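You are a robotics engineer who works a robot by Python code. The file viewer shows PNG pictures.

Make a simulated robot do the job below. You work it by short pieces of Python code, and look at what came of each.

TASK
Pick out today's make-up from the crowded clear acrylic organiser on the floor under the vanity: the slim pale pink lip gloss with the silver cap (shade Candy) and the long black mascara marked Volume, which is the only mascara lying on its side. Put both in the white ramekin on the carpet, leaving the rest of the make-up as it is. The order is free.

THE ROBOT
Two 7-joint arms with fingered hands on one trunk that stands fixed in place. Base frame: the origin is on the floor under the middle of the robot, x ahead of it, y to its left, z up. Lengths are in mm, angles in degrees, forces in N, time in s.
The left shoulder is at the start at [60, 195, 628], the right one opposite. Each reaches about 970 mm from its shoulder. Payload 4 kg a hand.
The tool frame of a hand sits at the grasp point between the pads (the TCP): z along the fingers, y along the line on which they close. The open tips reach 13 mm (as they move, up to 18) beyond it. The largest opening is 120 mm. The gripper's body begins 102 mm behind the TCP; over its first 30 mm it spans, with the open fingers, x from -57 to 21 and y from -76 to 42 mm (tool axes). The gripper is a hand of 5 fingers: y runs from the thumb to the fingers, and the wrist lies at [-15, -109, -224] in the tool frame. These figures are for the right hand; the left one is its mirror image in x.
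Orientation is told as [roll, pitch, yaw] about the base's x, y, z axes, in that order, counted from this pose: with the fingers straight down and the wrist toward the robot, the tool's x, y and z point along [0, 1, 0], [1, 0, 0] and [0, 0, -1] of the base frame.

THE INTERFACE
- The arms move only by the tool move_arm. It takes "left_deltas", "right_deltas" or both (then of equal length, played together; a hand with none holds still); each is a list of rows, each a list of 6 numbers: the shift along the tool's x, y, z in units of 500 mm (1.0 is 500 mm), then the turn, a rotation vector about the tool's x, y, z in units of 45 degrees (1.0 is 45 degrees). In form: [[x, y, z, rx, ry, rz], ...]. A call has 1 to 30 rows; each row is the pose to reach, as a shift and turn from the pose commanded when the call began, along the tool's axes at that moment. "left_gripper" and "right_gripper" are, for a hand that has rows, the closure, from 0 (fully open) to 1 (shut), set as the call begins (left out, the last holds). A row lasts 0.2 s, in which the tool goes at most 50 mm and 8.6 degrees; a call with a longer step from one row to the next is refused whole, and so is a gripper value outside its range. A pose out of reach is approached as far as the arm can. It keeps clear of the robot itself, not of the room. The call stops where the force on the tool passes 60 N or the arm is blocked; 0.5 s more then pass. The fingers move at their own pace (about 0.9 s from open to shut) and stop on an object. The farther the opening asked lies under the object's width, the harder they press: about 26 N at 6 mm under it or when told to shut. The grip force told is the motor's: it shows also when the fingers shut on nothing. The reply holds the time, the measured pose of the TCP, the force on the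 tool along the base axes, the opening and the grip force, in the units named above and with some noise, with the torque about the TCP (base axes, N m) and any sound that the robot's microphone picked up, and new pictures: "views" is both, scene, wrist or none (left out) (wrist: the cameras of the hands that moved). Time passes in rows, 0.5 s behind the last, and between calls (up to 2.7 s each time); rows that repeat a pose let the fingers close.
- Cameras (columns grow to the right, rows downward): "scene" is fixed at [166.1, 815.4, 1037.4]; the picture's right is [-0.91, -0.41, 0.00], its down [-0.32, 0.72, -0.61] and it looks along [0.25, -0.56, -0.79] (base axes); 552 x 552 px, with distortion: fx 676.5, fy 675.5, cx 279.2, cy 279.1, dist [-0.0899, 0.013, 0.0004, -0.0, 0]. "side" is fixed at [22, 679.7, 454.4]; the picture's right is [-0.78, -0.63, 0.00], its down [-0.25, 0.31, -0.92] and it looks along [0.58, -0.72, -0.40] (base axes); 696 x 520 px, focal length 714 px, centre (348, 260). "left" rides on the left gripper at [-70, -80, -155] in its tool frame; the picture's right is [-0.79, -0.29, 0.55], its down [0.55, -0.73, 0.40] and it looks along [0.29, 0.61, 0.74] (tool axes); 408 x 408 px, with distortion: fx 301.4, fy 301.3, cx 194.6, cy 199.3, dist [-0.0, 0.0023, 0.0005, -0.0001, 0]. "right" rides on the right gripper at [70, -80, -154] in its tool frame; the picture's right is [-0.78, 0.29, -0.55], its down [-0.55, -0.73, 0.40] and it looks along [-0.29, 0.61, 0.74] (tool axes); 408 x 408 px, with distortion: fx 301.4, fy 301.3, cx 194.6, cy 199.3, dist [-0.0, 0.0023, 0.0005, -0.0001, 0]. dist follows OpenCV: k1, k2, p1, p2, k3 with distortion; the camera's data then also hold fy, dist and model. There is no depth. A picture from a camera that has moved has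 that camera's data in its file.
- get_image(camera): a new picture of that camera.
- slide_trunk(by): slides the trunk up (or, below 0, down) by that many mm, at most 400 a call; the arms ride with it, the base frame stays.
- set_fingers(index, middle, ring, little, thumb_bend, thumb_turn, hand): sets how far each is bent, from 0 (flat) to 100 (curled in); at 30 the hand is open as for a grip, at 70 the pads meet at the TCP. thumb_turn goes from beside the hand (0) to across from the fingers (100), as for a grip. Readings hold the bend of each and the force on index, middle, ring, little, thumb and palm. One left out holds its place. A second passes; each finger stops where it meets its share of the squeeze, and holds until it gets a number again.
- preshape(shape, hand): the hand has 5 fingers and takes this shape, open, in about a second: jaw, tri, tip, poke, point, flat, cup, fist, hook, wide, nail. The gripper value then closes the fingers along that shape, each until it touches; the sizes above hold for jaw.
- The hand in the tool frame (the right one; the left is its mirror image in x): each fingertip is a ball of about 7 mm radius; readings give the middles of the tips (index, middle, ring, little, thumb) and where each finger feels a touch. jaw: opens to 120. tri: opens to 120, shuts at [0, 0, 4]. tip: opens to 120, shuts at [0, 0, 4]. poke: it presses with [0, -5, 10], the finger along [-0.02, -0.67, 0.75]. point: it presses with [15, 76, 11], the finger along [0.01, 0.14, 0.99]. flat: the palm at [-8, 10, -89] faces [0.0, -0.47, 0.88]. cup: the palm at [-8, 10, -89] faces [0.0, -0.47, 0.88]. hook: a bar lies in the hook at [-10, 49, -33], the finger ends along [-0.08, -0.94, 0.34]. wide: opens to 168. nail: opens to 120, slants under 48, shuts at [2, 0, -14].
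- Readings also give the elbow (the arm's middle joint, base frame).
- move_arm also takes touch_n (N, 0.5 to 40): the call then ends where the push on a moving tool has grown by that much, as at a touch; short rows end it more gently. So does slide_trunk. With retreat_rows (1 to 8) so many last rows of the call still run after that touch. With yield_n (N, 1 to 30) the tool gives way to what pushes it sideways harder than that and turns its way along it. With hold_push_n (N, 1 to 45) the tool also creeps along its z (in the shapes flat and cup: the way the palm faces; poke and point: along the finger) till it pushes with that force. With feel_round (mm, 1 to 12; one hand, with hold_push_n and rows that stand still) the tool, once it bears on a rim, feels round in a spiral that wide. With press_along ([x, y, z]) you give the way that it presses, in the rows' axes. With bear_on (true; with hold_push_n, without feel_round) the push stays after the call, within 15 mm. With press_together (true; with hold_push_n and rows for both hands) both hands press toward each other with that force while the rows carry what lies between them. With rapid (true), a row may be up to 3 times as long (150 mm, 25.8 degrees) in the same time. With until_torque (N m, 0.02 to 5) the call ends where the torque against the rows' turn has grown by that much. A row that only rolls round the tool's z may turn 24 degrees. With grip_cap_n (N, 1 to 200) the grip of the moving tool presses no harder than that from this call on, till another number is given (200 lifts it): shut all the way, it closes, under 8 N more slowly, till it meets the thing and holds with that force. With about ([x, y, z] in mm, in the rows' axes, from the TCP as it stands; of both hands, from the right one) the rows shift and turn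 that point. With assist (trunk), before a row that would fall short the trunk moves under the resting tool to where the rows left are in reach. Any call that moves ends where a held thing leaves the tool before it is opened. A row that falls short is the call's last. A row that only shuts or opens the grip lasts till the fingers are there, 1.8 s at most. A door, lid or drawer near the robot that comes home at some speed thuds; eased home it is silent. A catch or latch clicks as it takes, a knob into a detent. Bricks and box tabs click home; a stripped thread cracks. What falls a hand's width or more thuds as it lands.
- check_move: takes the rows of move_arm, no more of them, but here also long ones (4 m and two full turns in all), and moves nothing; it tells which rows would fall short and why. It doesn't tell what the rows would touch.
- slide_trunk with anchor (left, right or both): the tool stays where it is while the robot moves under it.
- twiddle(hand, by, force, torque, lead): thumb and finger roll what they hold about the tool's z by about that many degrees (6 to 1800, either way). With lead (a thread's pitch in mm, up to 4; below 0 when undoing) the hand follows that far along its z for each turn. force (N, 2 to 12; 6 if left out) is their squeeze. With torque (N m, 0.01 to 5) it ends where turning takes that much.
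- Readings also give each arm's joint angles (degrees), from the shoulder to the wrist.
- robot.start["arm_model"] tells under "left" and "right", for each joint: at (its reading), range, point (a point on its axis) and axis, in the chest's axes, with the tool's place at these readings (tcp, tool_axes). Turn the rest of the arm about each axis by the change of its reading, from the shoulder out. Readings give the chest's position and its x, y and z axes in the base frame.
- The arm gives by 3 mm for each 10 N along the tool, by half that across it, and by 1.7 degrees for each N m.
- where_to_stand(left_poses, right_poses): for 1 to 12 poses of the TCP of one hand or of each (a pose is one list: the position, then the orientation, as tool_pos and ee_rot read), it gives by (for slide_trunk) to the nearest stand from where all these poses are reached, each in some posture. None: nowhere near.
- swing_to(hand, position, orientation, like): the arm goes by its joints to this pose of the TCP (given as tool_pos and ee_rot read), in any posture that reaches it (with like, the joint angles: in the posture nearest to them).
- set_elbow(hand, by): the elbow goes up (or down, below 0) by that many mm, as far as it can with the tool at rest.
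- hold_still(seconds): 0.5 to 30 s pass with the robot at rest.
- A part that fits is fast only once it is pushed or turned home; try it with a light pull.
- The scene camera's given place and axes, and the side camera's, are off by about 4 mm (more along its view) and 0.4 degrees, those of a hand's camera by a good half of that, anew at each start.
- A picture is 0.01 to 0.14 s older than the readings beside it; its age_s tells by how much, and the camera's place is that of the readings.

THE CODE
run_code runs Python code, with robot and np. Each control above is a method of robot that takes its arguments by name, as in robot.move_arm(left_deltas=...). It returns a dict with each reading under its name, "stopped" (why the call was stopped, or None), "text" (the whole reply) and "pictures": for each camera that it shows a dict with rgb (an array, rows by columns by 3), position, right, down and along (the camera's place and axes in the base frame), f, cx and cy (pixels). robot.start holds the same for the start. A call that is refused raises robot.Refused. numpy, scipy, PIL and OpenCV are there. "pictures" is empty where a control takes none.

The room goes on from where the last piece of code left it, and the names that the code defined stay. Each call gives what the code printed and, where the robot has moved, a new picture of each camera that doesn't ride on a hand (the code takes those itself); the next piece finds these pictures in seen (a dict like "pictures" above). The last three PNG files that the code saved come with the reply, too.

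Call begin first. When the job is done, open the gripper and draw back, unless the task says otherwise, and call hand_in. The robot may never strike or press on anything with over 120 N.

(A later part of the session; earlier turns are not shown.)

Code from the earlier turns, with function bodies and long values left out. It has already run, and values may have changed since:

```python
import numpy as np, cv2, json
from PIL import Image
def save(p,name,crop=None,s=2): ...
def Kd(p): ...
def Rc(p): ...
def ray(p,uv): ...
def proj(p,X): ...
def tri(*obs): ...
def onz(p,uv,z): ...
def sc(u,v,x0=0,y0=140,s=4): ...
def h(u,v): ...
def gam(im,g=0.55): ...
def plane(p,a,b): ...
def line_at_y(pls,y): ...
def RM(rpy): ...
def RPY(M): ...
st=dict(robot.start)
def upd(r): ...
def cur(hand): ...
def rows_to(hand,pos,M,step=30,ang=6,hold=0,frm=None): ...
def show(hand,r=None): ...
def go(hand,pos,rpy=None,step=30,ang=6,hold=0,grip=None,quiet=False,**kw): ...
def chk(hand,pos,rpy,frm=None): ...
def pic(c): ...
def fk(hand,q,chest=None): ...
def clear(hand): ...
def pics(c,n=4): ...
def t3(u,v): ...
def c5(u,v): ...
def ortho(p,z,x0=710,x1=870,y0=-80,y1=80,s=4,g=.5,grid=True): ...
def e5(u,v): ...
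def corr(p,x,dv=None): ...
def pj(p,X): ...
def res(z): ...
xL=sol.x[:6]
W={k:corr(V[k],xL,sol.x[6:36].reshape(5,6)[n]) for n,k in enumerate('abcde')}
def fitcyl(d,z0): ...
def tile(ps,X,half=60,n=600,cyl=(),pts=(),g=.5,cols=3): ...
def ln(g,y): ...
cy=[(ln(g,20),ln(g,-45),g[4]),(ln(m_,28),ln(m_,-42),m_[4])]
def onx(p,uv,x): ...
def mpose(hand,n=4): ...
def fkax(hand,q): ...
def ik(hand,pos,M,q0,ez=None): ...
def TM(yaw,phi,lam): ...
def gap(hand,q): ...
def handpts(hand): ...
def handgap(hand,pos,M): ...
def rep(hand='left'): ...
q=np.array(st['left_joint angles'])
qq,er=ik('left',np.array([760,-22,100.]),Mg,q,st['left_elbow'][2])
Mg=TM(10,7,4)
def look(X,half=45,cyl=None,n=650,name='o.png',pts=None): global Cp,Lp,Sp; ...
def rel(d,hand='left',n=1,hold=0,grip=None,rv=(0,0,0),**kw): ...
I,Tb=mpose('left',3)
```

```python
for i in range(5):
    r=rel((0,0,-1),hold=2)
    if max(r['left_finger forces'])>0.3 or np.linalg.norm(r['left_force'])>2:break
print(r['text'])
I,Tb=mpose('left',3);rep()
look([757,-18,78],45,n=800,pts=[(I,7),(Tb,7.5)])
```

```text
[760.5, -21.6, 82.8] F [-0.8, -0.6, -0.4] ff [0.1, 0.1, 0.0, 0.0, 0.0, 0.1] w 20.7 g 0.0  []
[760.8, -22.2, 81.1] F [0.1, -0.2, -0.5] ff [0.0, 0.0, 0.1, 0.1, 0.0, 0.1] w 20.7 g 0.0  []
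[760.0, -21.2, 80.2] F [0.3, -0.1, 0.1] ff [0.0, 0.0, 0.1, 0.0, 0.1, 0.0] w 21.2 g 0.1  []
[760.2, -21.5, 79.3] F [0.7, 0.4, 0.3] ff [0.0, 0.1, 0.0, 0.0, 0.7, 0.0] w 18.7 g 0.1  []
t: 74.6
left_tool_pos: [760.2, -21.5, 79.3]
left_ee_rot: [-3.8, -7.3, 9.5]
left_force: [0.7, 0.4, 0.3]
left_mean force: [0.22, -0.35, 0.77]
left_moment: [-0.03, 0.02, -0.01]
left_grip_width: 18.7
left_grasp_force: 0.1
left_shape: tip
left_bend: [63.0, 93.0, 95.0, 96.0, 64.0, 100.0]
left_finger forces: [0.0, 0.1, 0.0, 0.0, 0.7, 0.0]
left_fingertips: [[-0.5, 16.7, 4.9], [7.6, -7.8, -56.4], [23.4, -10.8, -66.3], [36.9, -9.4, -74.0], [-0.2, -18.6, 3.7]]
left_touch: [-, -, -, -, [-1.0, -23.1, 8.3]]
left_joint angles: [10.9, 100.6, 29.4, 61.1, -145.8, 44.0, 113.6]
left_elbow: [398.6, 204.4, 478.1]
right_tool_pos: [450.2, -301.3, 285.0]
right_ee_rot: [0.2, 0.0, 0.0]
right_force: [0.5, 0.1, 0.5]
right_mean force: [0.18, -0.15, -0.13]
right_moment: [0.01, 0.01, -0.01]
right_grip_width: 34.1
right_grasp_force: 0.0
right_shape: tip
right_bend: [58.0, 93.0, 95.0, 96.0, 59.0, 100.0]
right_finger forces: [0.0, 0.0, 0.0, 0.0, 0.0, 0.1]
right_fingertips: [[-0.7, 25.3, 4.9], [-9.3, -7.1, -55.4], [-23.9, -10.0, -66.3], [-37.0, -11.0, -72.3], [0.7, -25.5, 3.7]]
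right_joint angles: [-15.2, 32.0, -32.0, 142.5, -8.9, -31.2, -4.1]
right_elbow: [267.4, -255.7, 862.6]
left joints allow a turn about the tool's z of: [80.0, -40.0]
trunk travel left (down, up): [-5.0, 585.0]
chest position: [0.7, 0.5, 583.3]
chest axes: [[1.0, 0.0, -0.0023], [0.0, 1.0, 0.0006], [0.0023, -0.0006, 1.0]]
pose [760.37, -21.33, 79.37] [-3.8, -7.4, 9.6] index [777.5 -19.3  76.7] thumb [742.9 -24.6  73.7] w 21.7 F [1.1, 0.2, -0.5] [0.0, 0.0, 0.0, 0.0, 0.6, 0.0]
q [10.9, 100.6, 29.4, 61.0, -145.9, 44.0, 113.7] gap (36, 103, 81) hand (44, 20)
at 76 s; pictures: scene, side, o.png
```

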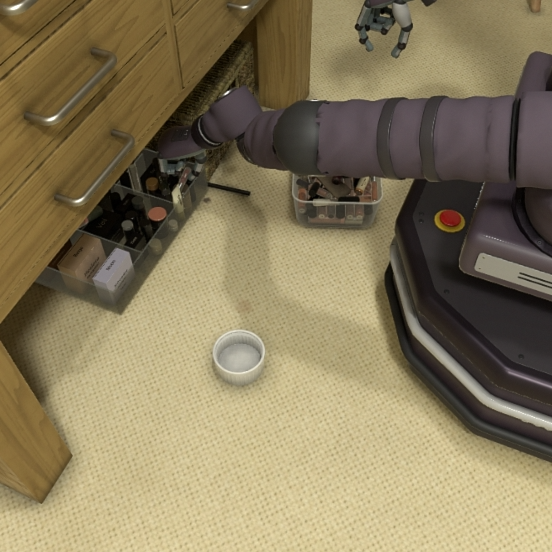

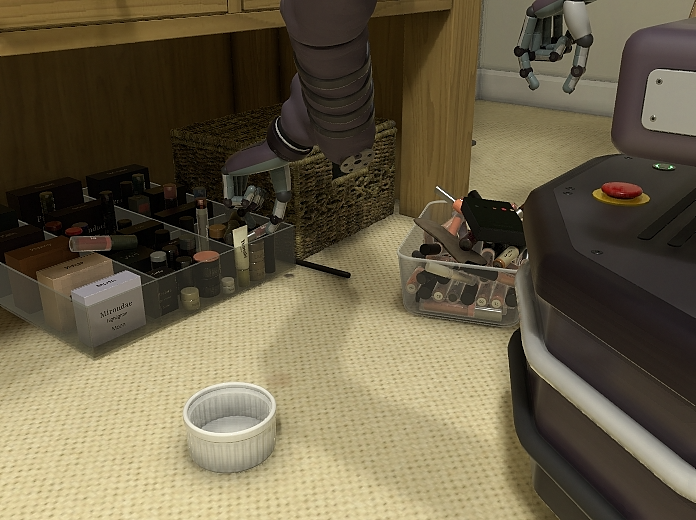

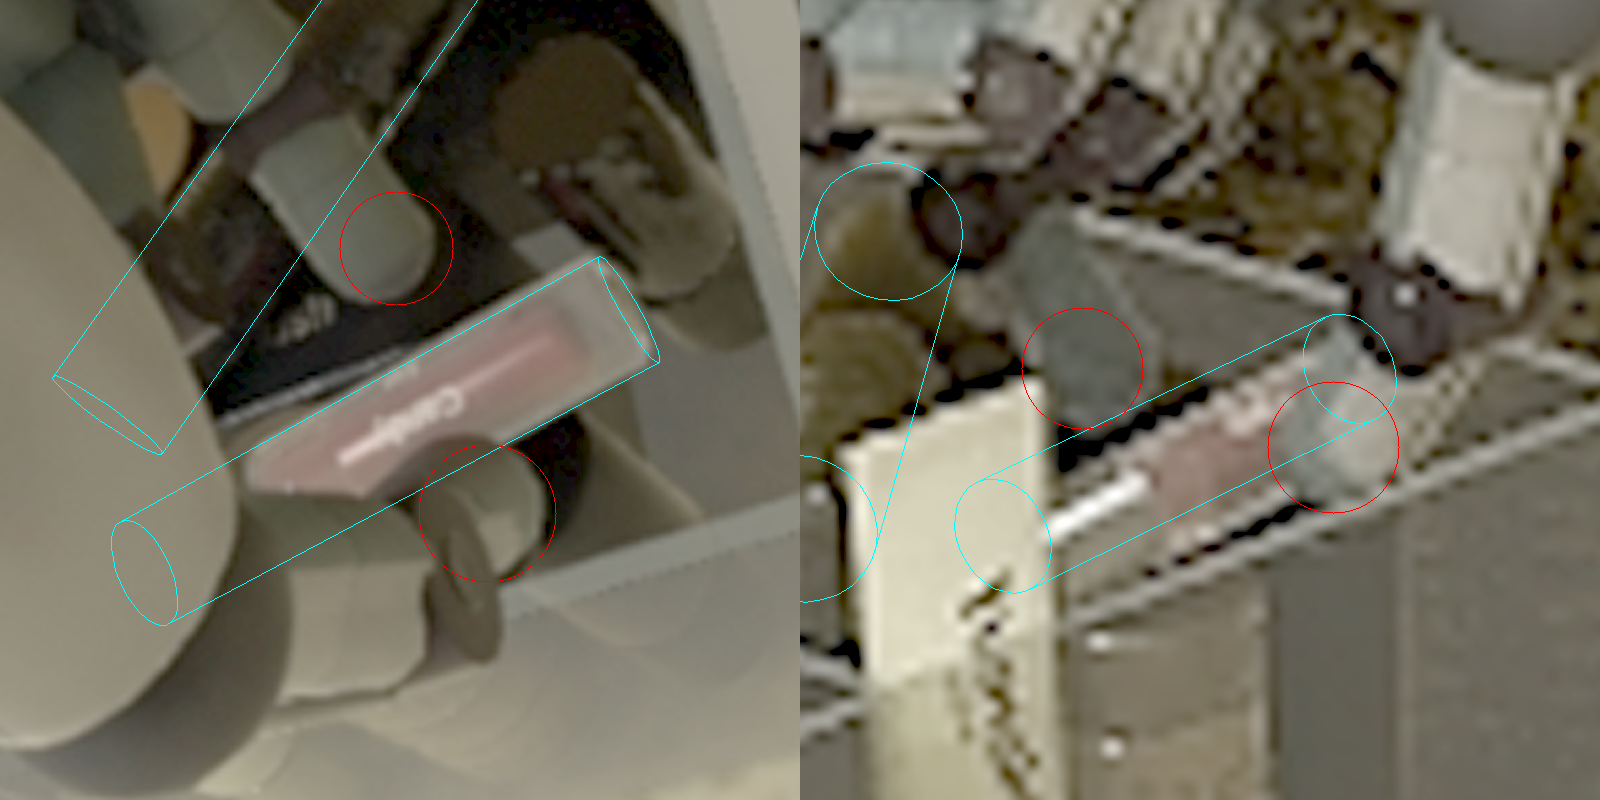

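```python
def touch(hand='left',n=3):
    for i in range(n):
        r=upd(robot.hold_still(seconds=0.5));print('   ',r[hand+'_finger forces'],r.get(hand+'_touch'),r[hand+'_fingertips'][0],r[hand+'_fingertips'][4],r.get(hand+'_mean force'))
touch()
r=rel((1.5,0.3,0),hold=2);touch()
if max(st['left_finger forces'])<0.3:
    r=rel((0,0,-1),hold=2);touch()
I,Tb=mpose('left',3)
look([757,-18,78],45,n=800,pts=[(I,7),(Tb,7.5)])
```

```text
[0.1, 0.1, 0.0, 0.0, 0.7, 0.0] [None, None, None, None, [5.0, -26.0, 5.4]] [-0.5, 16.7, 4.9] [0.5, -17.0, 3.7] [0.69, 0.07, -0.17]
    [0.0, 0.1, 0.0, 0.1, 1.2, 0.0] [None, None, None, None, [5.2, -26.5, 5.0]] [-0.5, 16.7, 4.9] [0.5, -17.0, 3.7] [1.0, 0.19, 0.08]
    [0.1, 0.0, 0.1, 0.0, 1.3, 0.1] [None, None, None, None, [5.1, -25.5, 5.1]] [-0.5, 16.7, 4.9] [0.5, -17.0, 3.7] [1.21, 0.2, 0.09]
[762.5, -22.2, 81.2] F [-0.6, -0.2, 2.8] ff [0.0, 0.0, 0.1, 0.1, 2.8, 0.0] w 19.3 g 0.2  []
    [0.0, 0.1, 0.1, 0.0, 2.9, 0.0] [None, None, None, None, [-1.5, -21.1, 13.0]] [-0.5, 16.7, 4.9] [-0.1, -18.9, 3.9] [-0.54, -0.12, 2.88]
    [0.1, 0.0, 0.0, 0.1, 1.1, 0.0] [None, None, None, None, [-1.7, -20.9, 13.1]] [-0.5, 16.7, 4.9] [-0.5, -18.1, 3.9] [-0.11, 0.32, 2.42]
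    [0.0, 0.0, 0.0, 0.0, 1.5, 0.0] [None, None, None, None, [0.4, -19.7, 12.0]] [-0.5, 16.7, 4.9] [-0.5, -18.1, 3.9] [-0.58, 0.26, 1.31]
pose [763.2, -22.13, 79.7] [-3.8, -7.3, 9.6] index [780.3 -20.1  77. ] thumb [746.2 -25.5  74. ] w 20.8 F [-1.0, -0.3, 0.7] [0.0, 0.1, 0.0, 0.0, 1.3, 0.1]
at 82 s; pictures: scene, side, o.png
```

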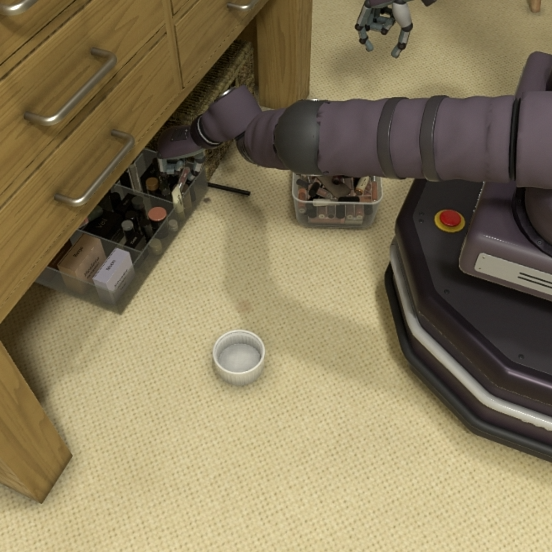

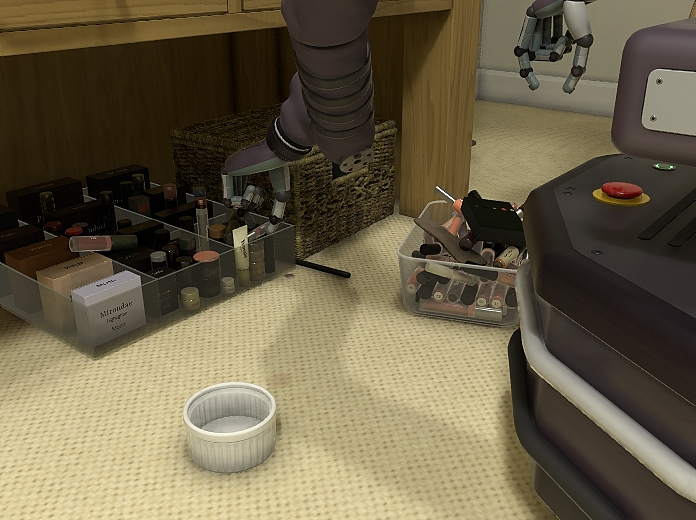

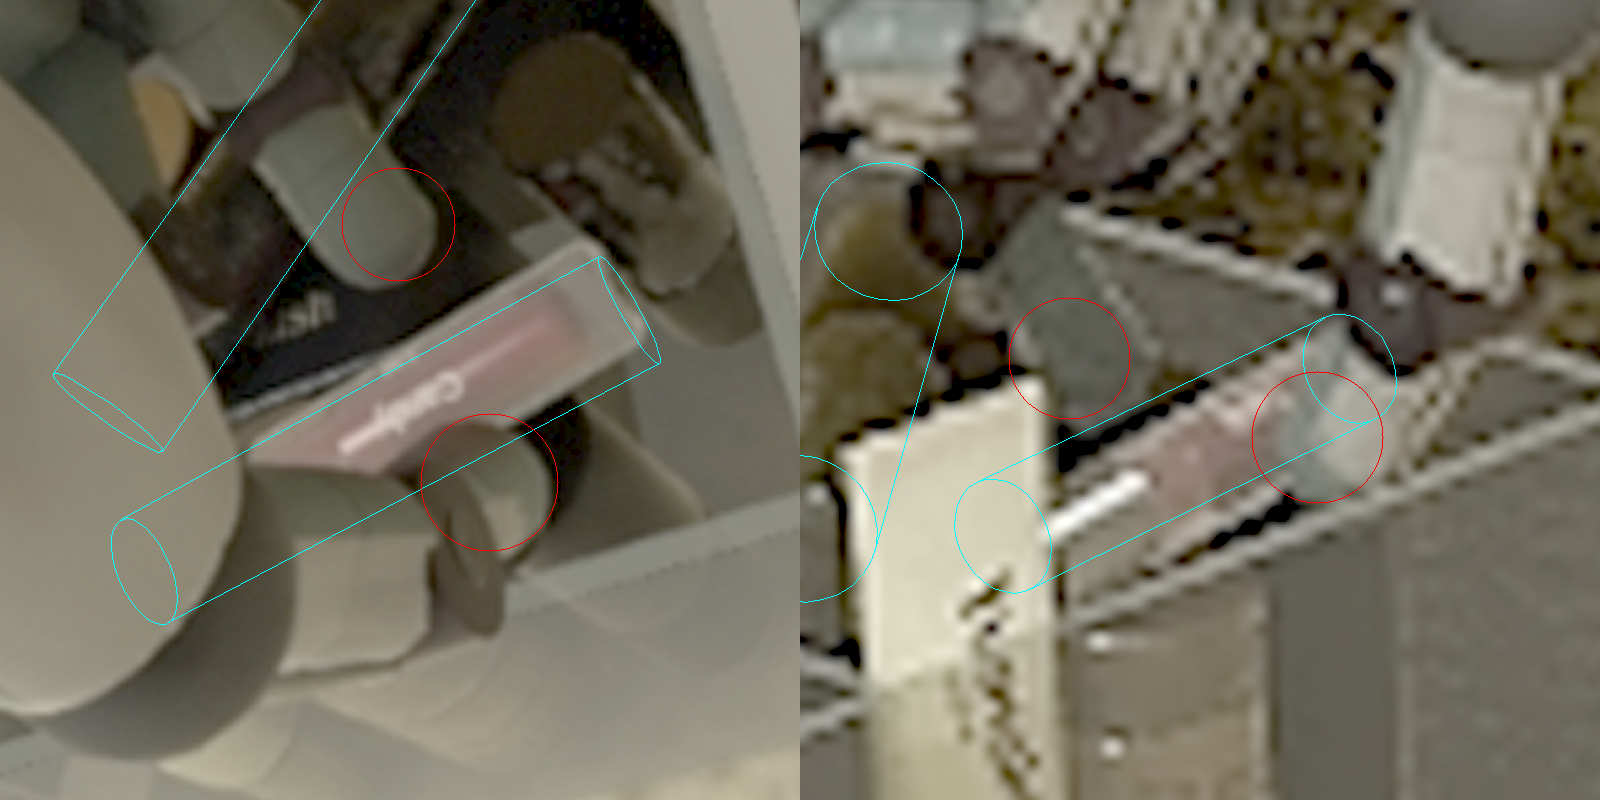

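```python
r=rel((0,0,0.9),hold=2);touch(n=2)
r=rel((-2,-0.35,0),n=3,hold=5,grip=1.0,grip_cap_n=6);touch()
I,Tb=mpose('left',2)
look([757,-18,78],45,n=800,pts=[(I,7),(Tb,7.5)])
```

```text
[762.2, -21.1, 79.8] F [-0.2, 0.3, -0.4] ff [0.0, 0.1, 0.0, 0.1, 0.1, 0.0] w 19.5 g 0.1  []
    [0.0, 0.0, 0.0, 0.1, 0.1, 0.0] None [-0.5, 16.7, 4.9] [0.2, -17.5, 4.2] [0.12, -0.06, -0.39]
    [0.0, 0.0, 0.0, 0.1, 0.0, 0.0] None [-0.5, 16.7, 4.9] [0.2, -17.5, 4.2] [0.37, 0.04, 0.29]
[760.5, -23.0, 80.6] F [0.9, -0.3, 2.9] ff [4.3, 0.0, 0.0, 0.0, 4.0, 0.1] w 6.1 g 4.9  []
    [4.5, 0.0, 0.1, 0.0, 4.1, 0.0] [[-0.6, 6.4, 7.0], None, None, None, [0.0, -4.6, 7.6]] [-0.3, 10.0, 4.1] [0.0, -10.1, 3.0] [0.05, 0.04, 1.85]
    [4.5, 0.0, 0.0, 0.0, 4.1, 0.0] [[-0.5, 6.5, 8.0], None, None, None, [0.1, -5.1, 6.9]] [-0.3, 10.0, 4.1] [0.0, -10.1, 3.0] [0.33, 0.32, 1.97]
    [4.2, 0.0, 0.0, 0.0, 4.1, 0.0] [[-0.2, 5.8, 7.0], None, None, None, [-0.3, -4.8, 6.9]] [-0.3, 10.0, 4.1] [0.0, -10.1, 3.0] [0.33, -0.18, 1.67]
pose [760.5, -23.0, 80.5] [-3.9, -7.3, 9.7] index [770.9 -21.8  77.7] thumb [751.  -24.5  76.3] w 6.8 F [0.5, -0.2, 1.6] [4.5, 0.0, 0.0, 0.0, 4.0, 0.1]
at 88 s; pictures: scene, side, o.png
```

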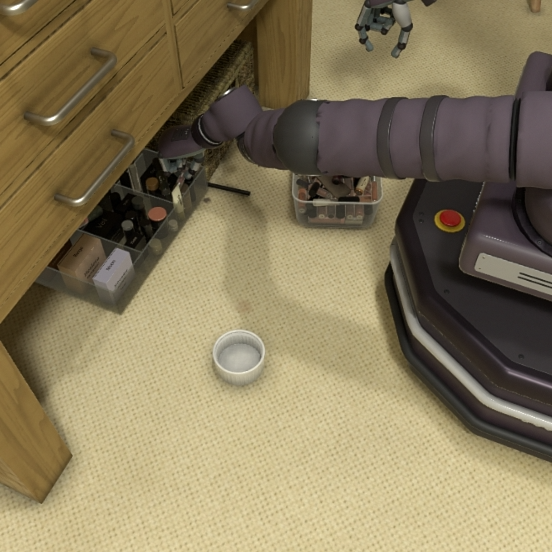

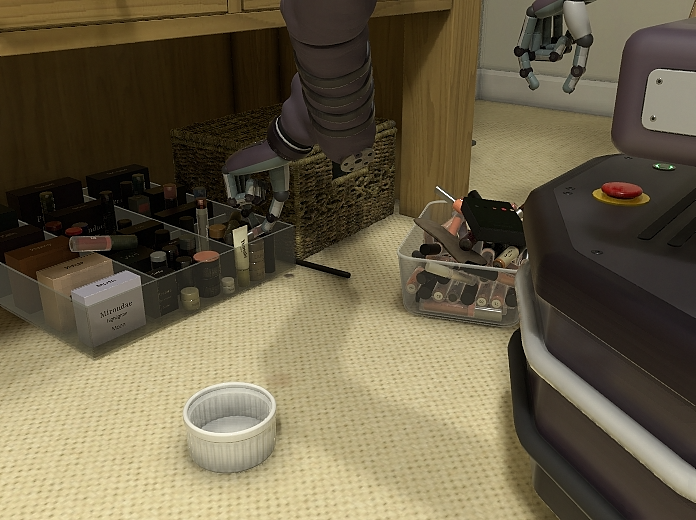

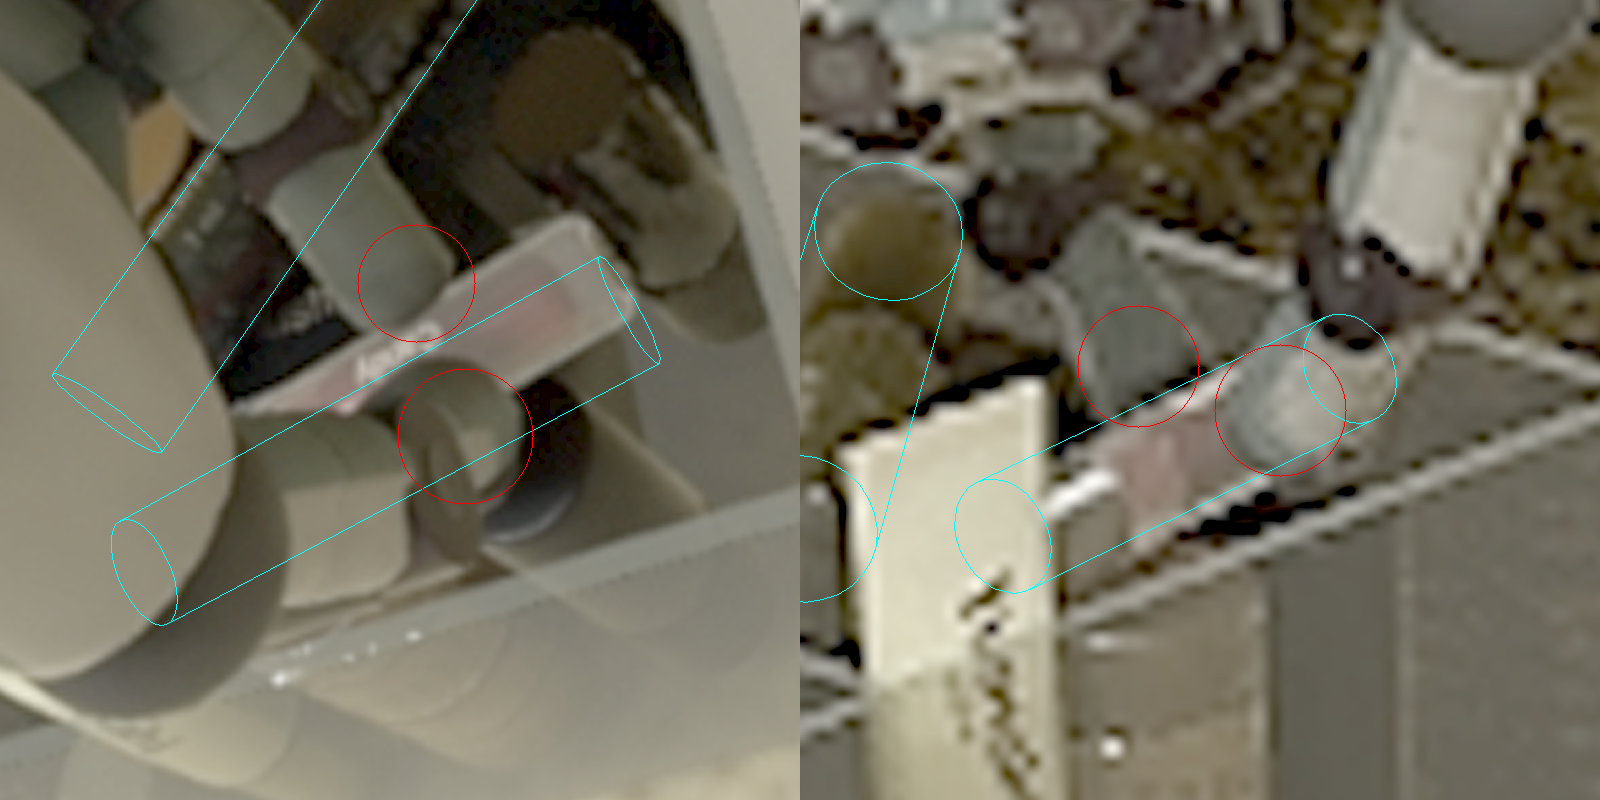

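```python
def untile(p,X,half,n,u,v):
    uv=proj(p,X)[0];dist=(np.array(X)-p['position'])@p['along'];s=n/(2*half*p['f']/dist)
    return ((u-n/2)/s+uv[0],(v-n/2)/s+uv[1])
for u in [(590,450),(570,510),(520,543),(490,535),(565,385)]:
    print(onz(Lp,untile(Lp,[757,-18,78],45,800,*u),64.2))
Image.fromarray(np.hstack([ortho(W['c'],64.2,720,820,-70,50,6),ortho(Lp,64.2,720,820,-70,50,6)])).save('o.png')
```

```text
[750.8 -34.   64.2]
[744.8 -30.3  64.2]
[743.  -23.7  64.2]
[745.  -20.2  64.2]
[759.4 -32.5  64.2]
at 88 s; pictures: o.png
```

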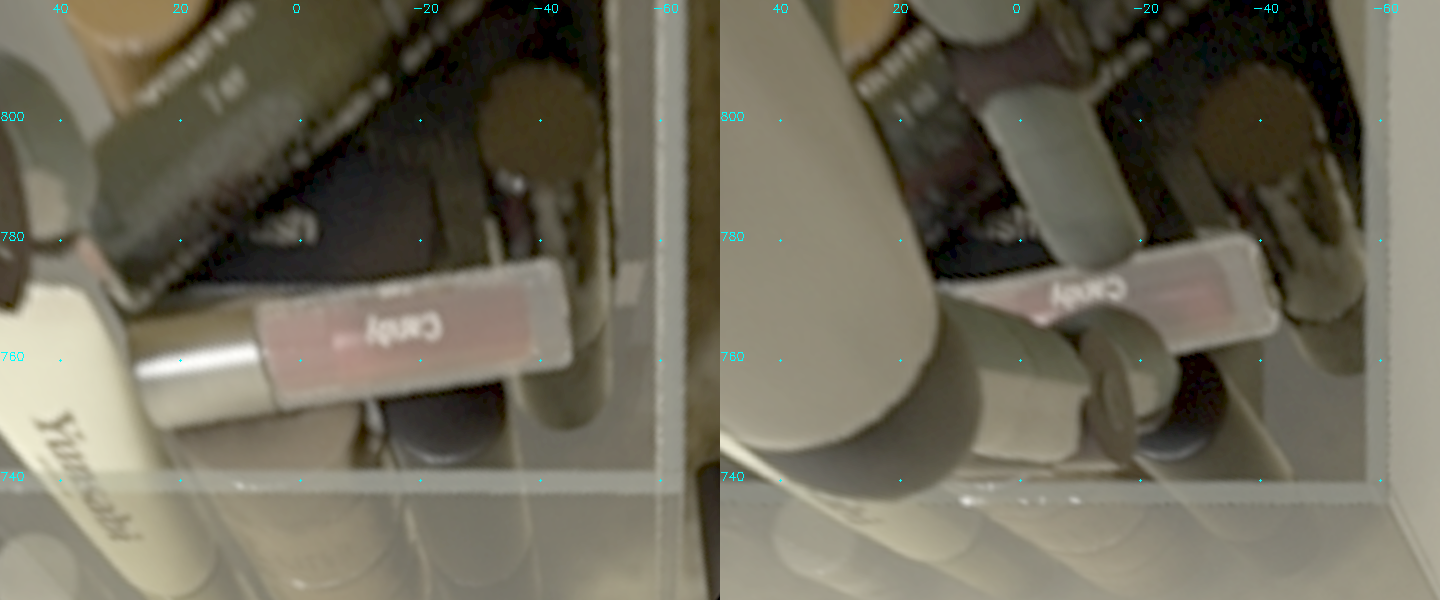

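```python
r=rel((0,0,1.2),hold=2);touch(n=1)
r=rel((-2.5,-0.4,0),n=2,hold=2);touch(n=1)
r=rel((0,0,-1.0),hold=2);touch(n=1)
r=rel((0,0,0),hold=3,grip=0.87);touch(n=1)
I,Tb=mpose('left',2)
look([757,-18,78],45,n=800,pts=[(I,7),(Tb,7.5)])
```

```text
[760.7, -22.8, 82.3] F [0.3, -0.8, 1.1] ff [3.4, 0.1, 0.1, 0.0, 3.3, 0.1] w 6.8 g 5.4  []
    [3.3, 0.0, 0.0, 0.0, 3.2, 0.0] [[0.4, 4.9, 7.1], None, None, None, [-0.4, -3.4, 7.1]] [-0.2, 8.9, 4.4] [-0.4, -9.3, 3.0] [0.09, 0.18, 0.95]
[758.3, -22.0, 81.6] F [0.3, -0.6, 2.3] ff [3.6, 0.0, 0.0, 0.0, 2.5, 0.0] w 6.8 g 4.9  []
    [3.4, 0.1, 0.0, 0.1, 2.5, 0.1] [[-0.6, 4.9, 7.7], None, None, None, [-0.1, -3.2, 6.5]] [-1.3, 8.4, 4.1] [-1.6, -8.5, 2.6] [0.15, -0.45, 3.07]
[758.1, -22.2, 81.4] F [1.3, -0.1, 3.9] ff [4.4, 0.1, 0.0, 0.0, 2.7, 0.0] w 7.0 g 4.4  []
    [4.4, 0.0, 0.0, 0.1, 2.7, 0.0] [[-0.2, 5.2, 7.6], None, None, None, [-0.2, -3.3, 6.5]] [-1.3, 8.4, 4.1] [-1.6, -8.5, 2.6] [0.3, -0.2, 3.67]
[757.7, -24.1, 80.0] F [-0.4, 0.0, -0.2] ff [0.0, 0.0, 0.1, 0.0, 0.0, 0.1] w 14.5 g 0.1  []
    [0.0, 0.0, 0.0, 0.1, 0.0, 0.0] None [-0.5, 15.8, 4.5] [-0.5, -15.3, 4.0] [-0.18, 0.21, 0.39]
pose [757.7, -24.1, 80.0] [-3.8, -7.3, 9.6] index [773.8 -22.2  77.6] thumb [743.4 -27.3  74.1] w 14.4 F [-0.1, -0.2, -0.3] [0.1, 0.0, 0.0, 0.1, 0.2, 0.0]
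at 100 s; pictures: scene, side, o.png
```

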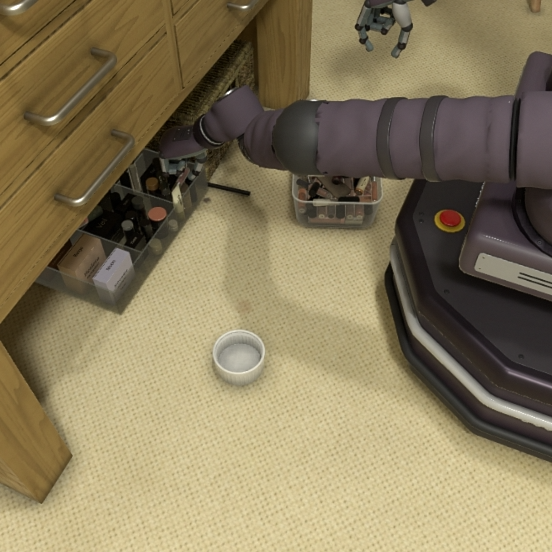

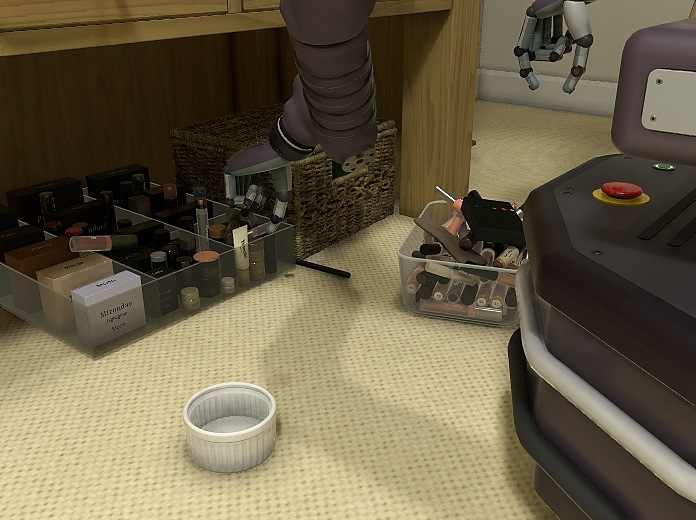

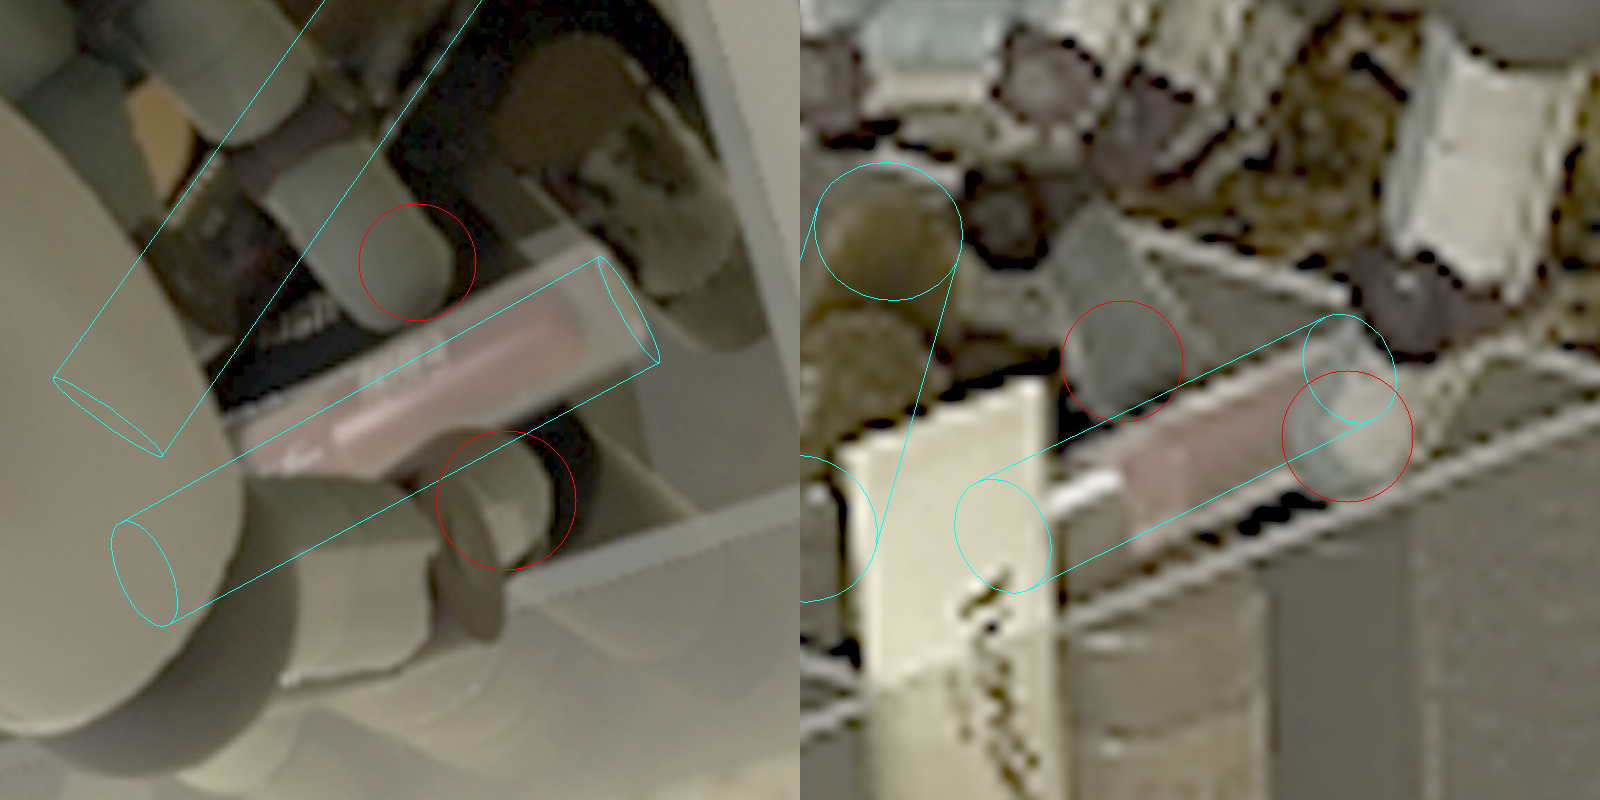

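```python
U=lambda u,v,X=[757,-18,78],h_=45,n=800:untile(Lp,X,h_,n,u,v)
for z in(69.5,71.5):
    print(z,[(onz(Lp,U(*a_),z)+onz(Lp,U(*b_),z))/2 for a_,b_ in(((565,258),(622,368)),((500,291),(553,402)),((330,381),(385,478)))],onz(Lp,U(622,298),z))
r=rel((0,0,4),hold=1)
r=rel((3.2,-13,0),n=4,hold=2,grip=0.845)
I,Tb=mpose('left',3);rep()
look([757,-25,78],45,n=800,pts=[(I,7),(Tb,7.5)])
```

```text
69.5 [array([764.05, -39.5 ,  69.5 ]), array([763.1 , -30.65,  69.5 ]), array([760.65,  -7.35,  69.5 ])] [764.3 -43.3  69.5]
71.5 [array([762.85, -40.2 ,  71.5 ]), array([761.9, -31.5,  71.5]), array([759.45,  -8.45,  71.5 ])] [763.1 -44.   71.5]
[758.3, -23.3, 85.2] F [-0.1, -0.4, -0.6] ff [0.0, 0.0, 0.0, 0.0, 0.1, 0.0] w 14.5 g 0.2  []
[761.1, -34.4, 84.3] F [1.5, -0.4, 0.1] ff [0.1, 0.0, 0.0, 0.0, 0.0, 0.1] w 16.9 g 0.0  []
pose [761.1, -34.33, 84.3] [-3.8, -7.5, 9.7] index [777.6 -33.   81.6] thumb [744.3 -37.   78.6] w 16.9 F [0.2, -0.9, 0.3] [0.1, 0.0, 0.0, 0.0, 0.1, 0.0]
q [9.2, 100.9, 29.7, 60.4, -144.5, 44.6, 113.3] gap (32, 94, 79) hand (32, 31)
at 104 s; pictures: scene, side, o.png
```

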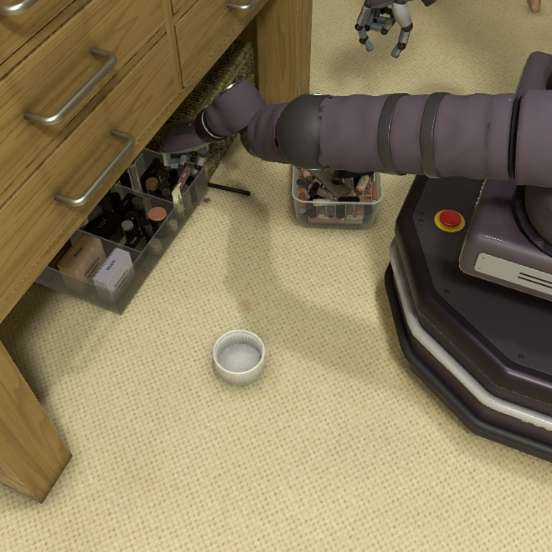

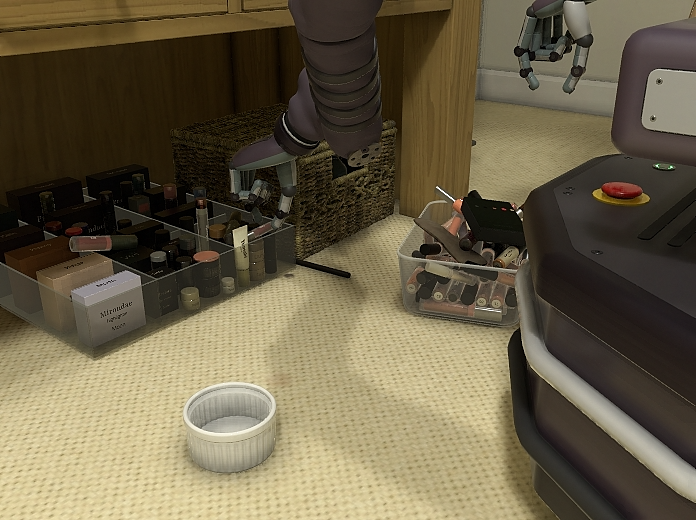

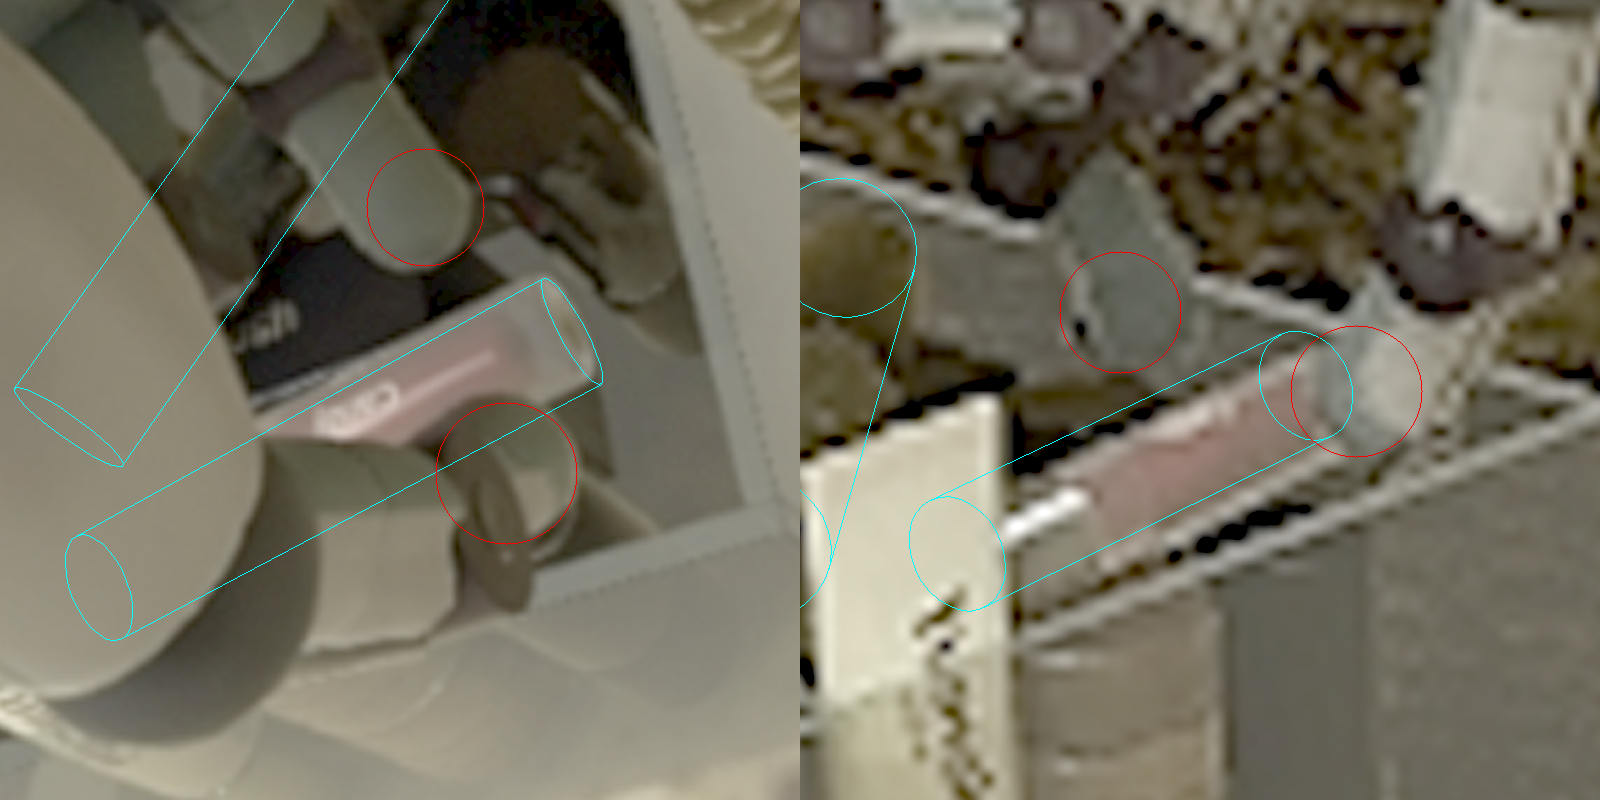

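```python
r=rel((2,-3,0),hold=1)
for d in[-2.5,-2,-1.5,-1,-1,-1]:
    r=rel((0,0,d),hold=2)
    if max(r['left_finger forces'])>0.35 or np.linalg.norm(r['left_mean force'])>1.5:break
touch(n=1)
I,Tb=mpose('left',3);rep()
look([757,-25,75],45,n=800,pts=[(I,7),(Tb,7.5)])
```

```text
[763.6, -39.0, 83.8] F [0.5, -0.3, 0.2] ff [0.0, 0.1, 0.0, 0.0, 0.0, 0.0] w 16.9 g 0.1  []
[764.2, -39.7, 81.9] F [0.7, 0.1, -0.4] ff [0.1, 0.0, 0.0, 0.0, 0.0, 0.0] w 16.9 g 0.1  []
[764.0, -39.9, 80.3] F [-0.5, -0.6, 0.0] ff [0.0, 0.0, 0.0, 0.0, 0.0, 0.0] w 16.9 g 0.1  []
[764.0, -39.5, 79.3] F [-0.6, 0.0, -0.1] ff [0.1, 0.0, 0.0, 0.1, 0.0, 0.0] w 16.9 g 0.0  []
[764.3, -39.4, 77.1] F [0.5, 0.2, -0.8] ff [0.0, 0.0, 0.0, 0.0, 0.0, 0.0] w 16.9 g 0.2  []
[763.7, -38.3, 76.8] F [-0.5, -0.2, 0.1] ff [0.0, 0.1, 0.1, 0.0, 0.3, 0.0] w 17.0 g 0.1  []
[763.6, -38.3, 76.8] F [0.3, -0.9, 0.1] ff [0.1, 0.0, 0.1, 0.0, 0.2, 0.1] w 16.9 g 0.1  []
    [0.0, 0.0, 0.0, 0.0, 0.1, 0.0] None [-0.4, 16.2, 5.6] [0.4, -17.6, 3.4] [-0.35, -0.13, 0.16]
pose [763.7, -38.3, 76.8] [-3.8, -7.4, 9.6] index [780.4 -36.3  73.4] thumb [746.9 -41.   71.1] w 16.9 F [0.1, -1.0, 1.0] [0.1, 0.0, 0.1, 0.0, 0.2, 0.0]
q [7.6, 102.1, 27.9, 57.5, -143.1, 42.9, 113.9] gap (38, 102, 71) hand (27, 26)
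at 111 s; pictures: scene, side, o.png
```

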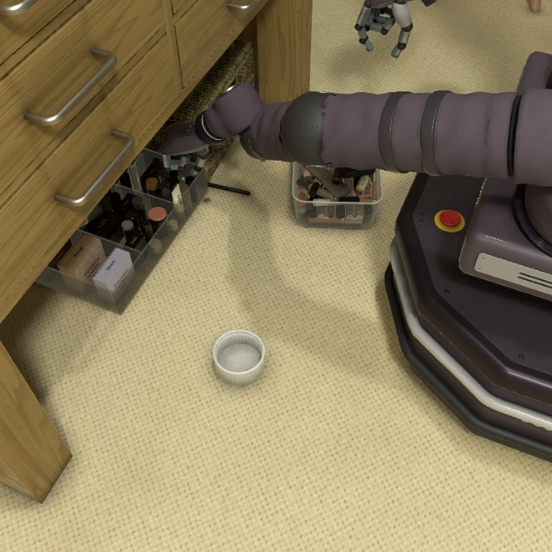

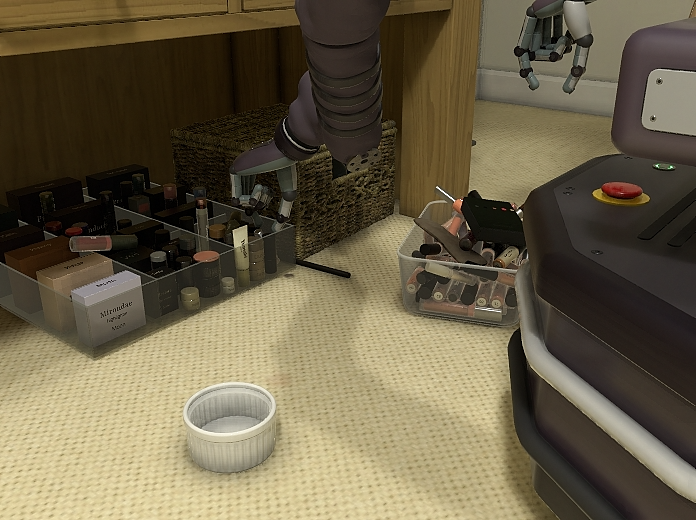

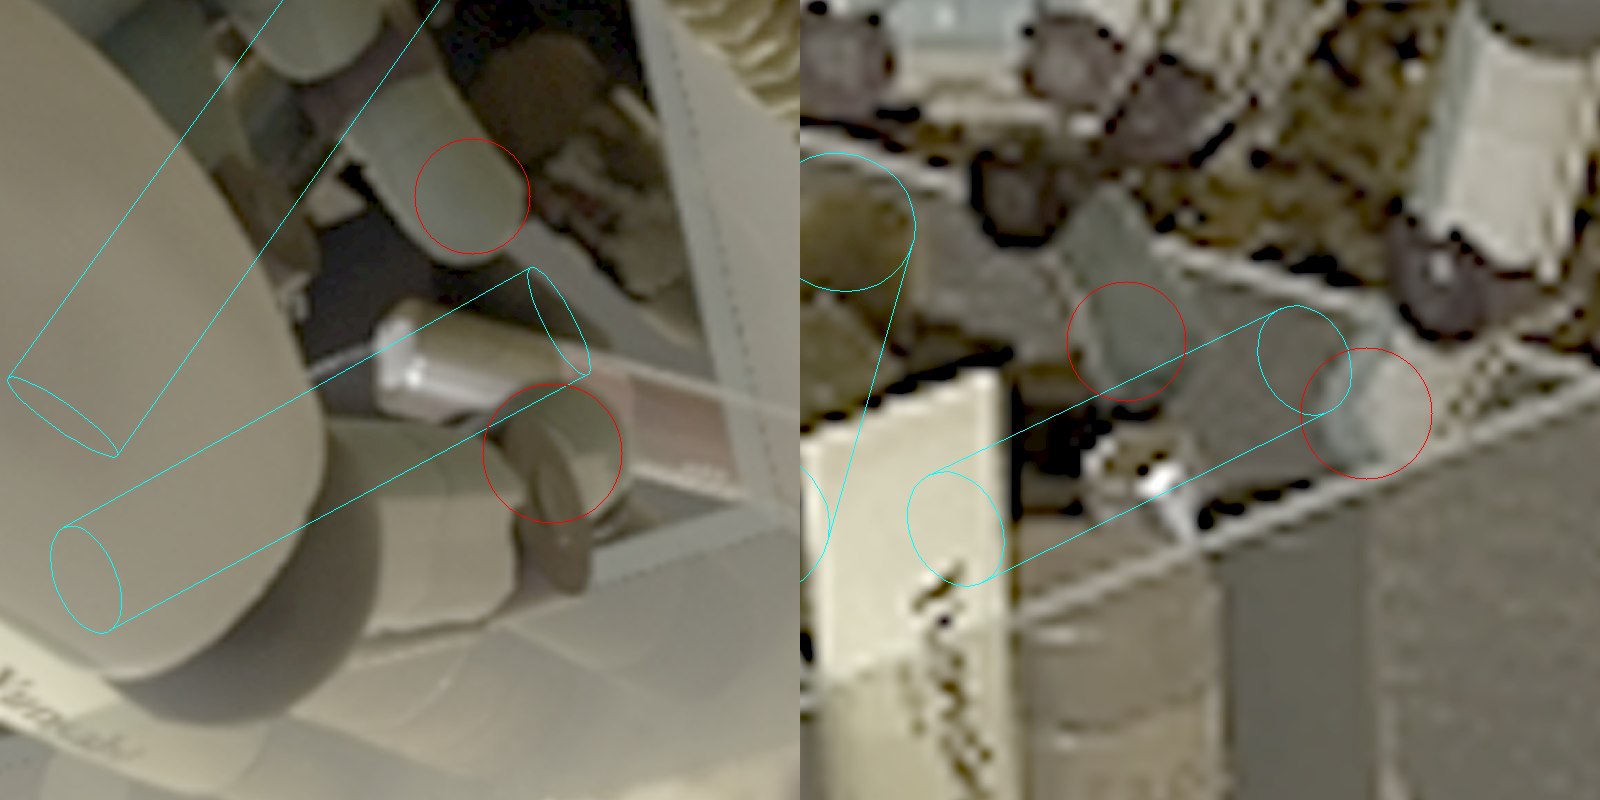

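```python
G={}
G['0']=Lp
r=rel((0,0,20),n=5,hold=1)
I,Tb=mpose('left',2);rep()
G['1']=corr(pics('left',4),xL)
go('left',[735,-15,105],TM(10,12,4),step=10,hold=2);rep()
G['2']=corr(pics('left',4),xL)
go('left',[760,25,125],TM(10,20,4),step=10,hold=2);rep()
G['3']=corr(pics('left',4),xL)
Sp=pics('side',6);Cp=pics('scene',6)
Image.fromarray(tile([G['0'],G['1'],G['2'],G['3'],Sp,Cp],[762,-25,50],55,560,g=.45)).save('o.png')
```

```text
[762.5, -38.1, 95.9] F [-0.2, -0.4, 0.5] ff [0.1, 0.0, 0.0, 0.0, 0.0, 0.0] w 16.9 g 0.0  []
pose [762.4, -38.0, 95.9] [-3.8, -7.4, 9.6] index [779.1 -36.   92.5] thumb [745.6 -40.7  90.2] w 16.9 F [-1.0, -0.4, 0.5] [0.0, 0.1, 0.0, 0.0, 0.1, 0.0]
q [8.0, 99.1, 28.5, 61.6, -142.4, 44.6, 113.8] gap (22, 83, 85) hand (30, 43)
t 115.4 stop None tool_pos=[735.5, -15.7, 104.7] ee_rot=[-4.1, -11.8, 10.1] force=[0.4, -0.2, 0.2] grip_width=16.9 grasp_force=0.1 elbow=[400.5, 236.1, 502.6] finger forces=[0.0, 0.1, 0.0, 0.0, 0.1, 0.0] chest [0.6, 0.5, 583.4]
  > left joints allow a turn about the tool's z of: [10.0, -70.0]
q [13.8, 94.7, 27.4, 75.0, -154.7, 51.7, 124.0] gap (49, 99, 120) hand (55, 37)
t 117.0 stop None tool_pos=[759.6, 24.3, 124.7] ee_rot=[-4.0, -20.0, 10.1] force=[-0.1, 0.2, -0.1] grip_width=16.9 grasp_force=0.0 elbow=[404.7, 253.8, 522.0] finger forces=[0.0, 0.0, 0.0, 0.0, 0.0, 0.1] chest [1.2, 0.0, 581.3]
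  > left joints allow a turn about the tool's z of: [0.0, -80.0]
q [14.4, 90.4, 20.9, 76.7, -164.0, 52.3, 134.6] gap (51, 96, 135) hand (91, 25)
at 117 s; pictures: scene, side, o.png
```

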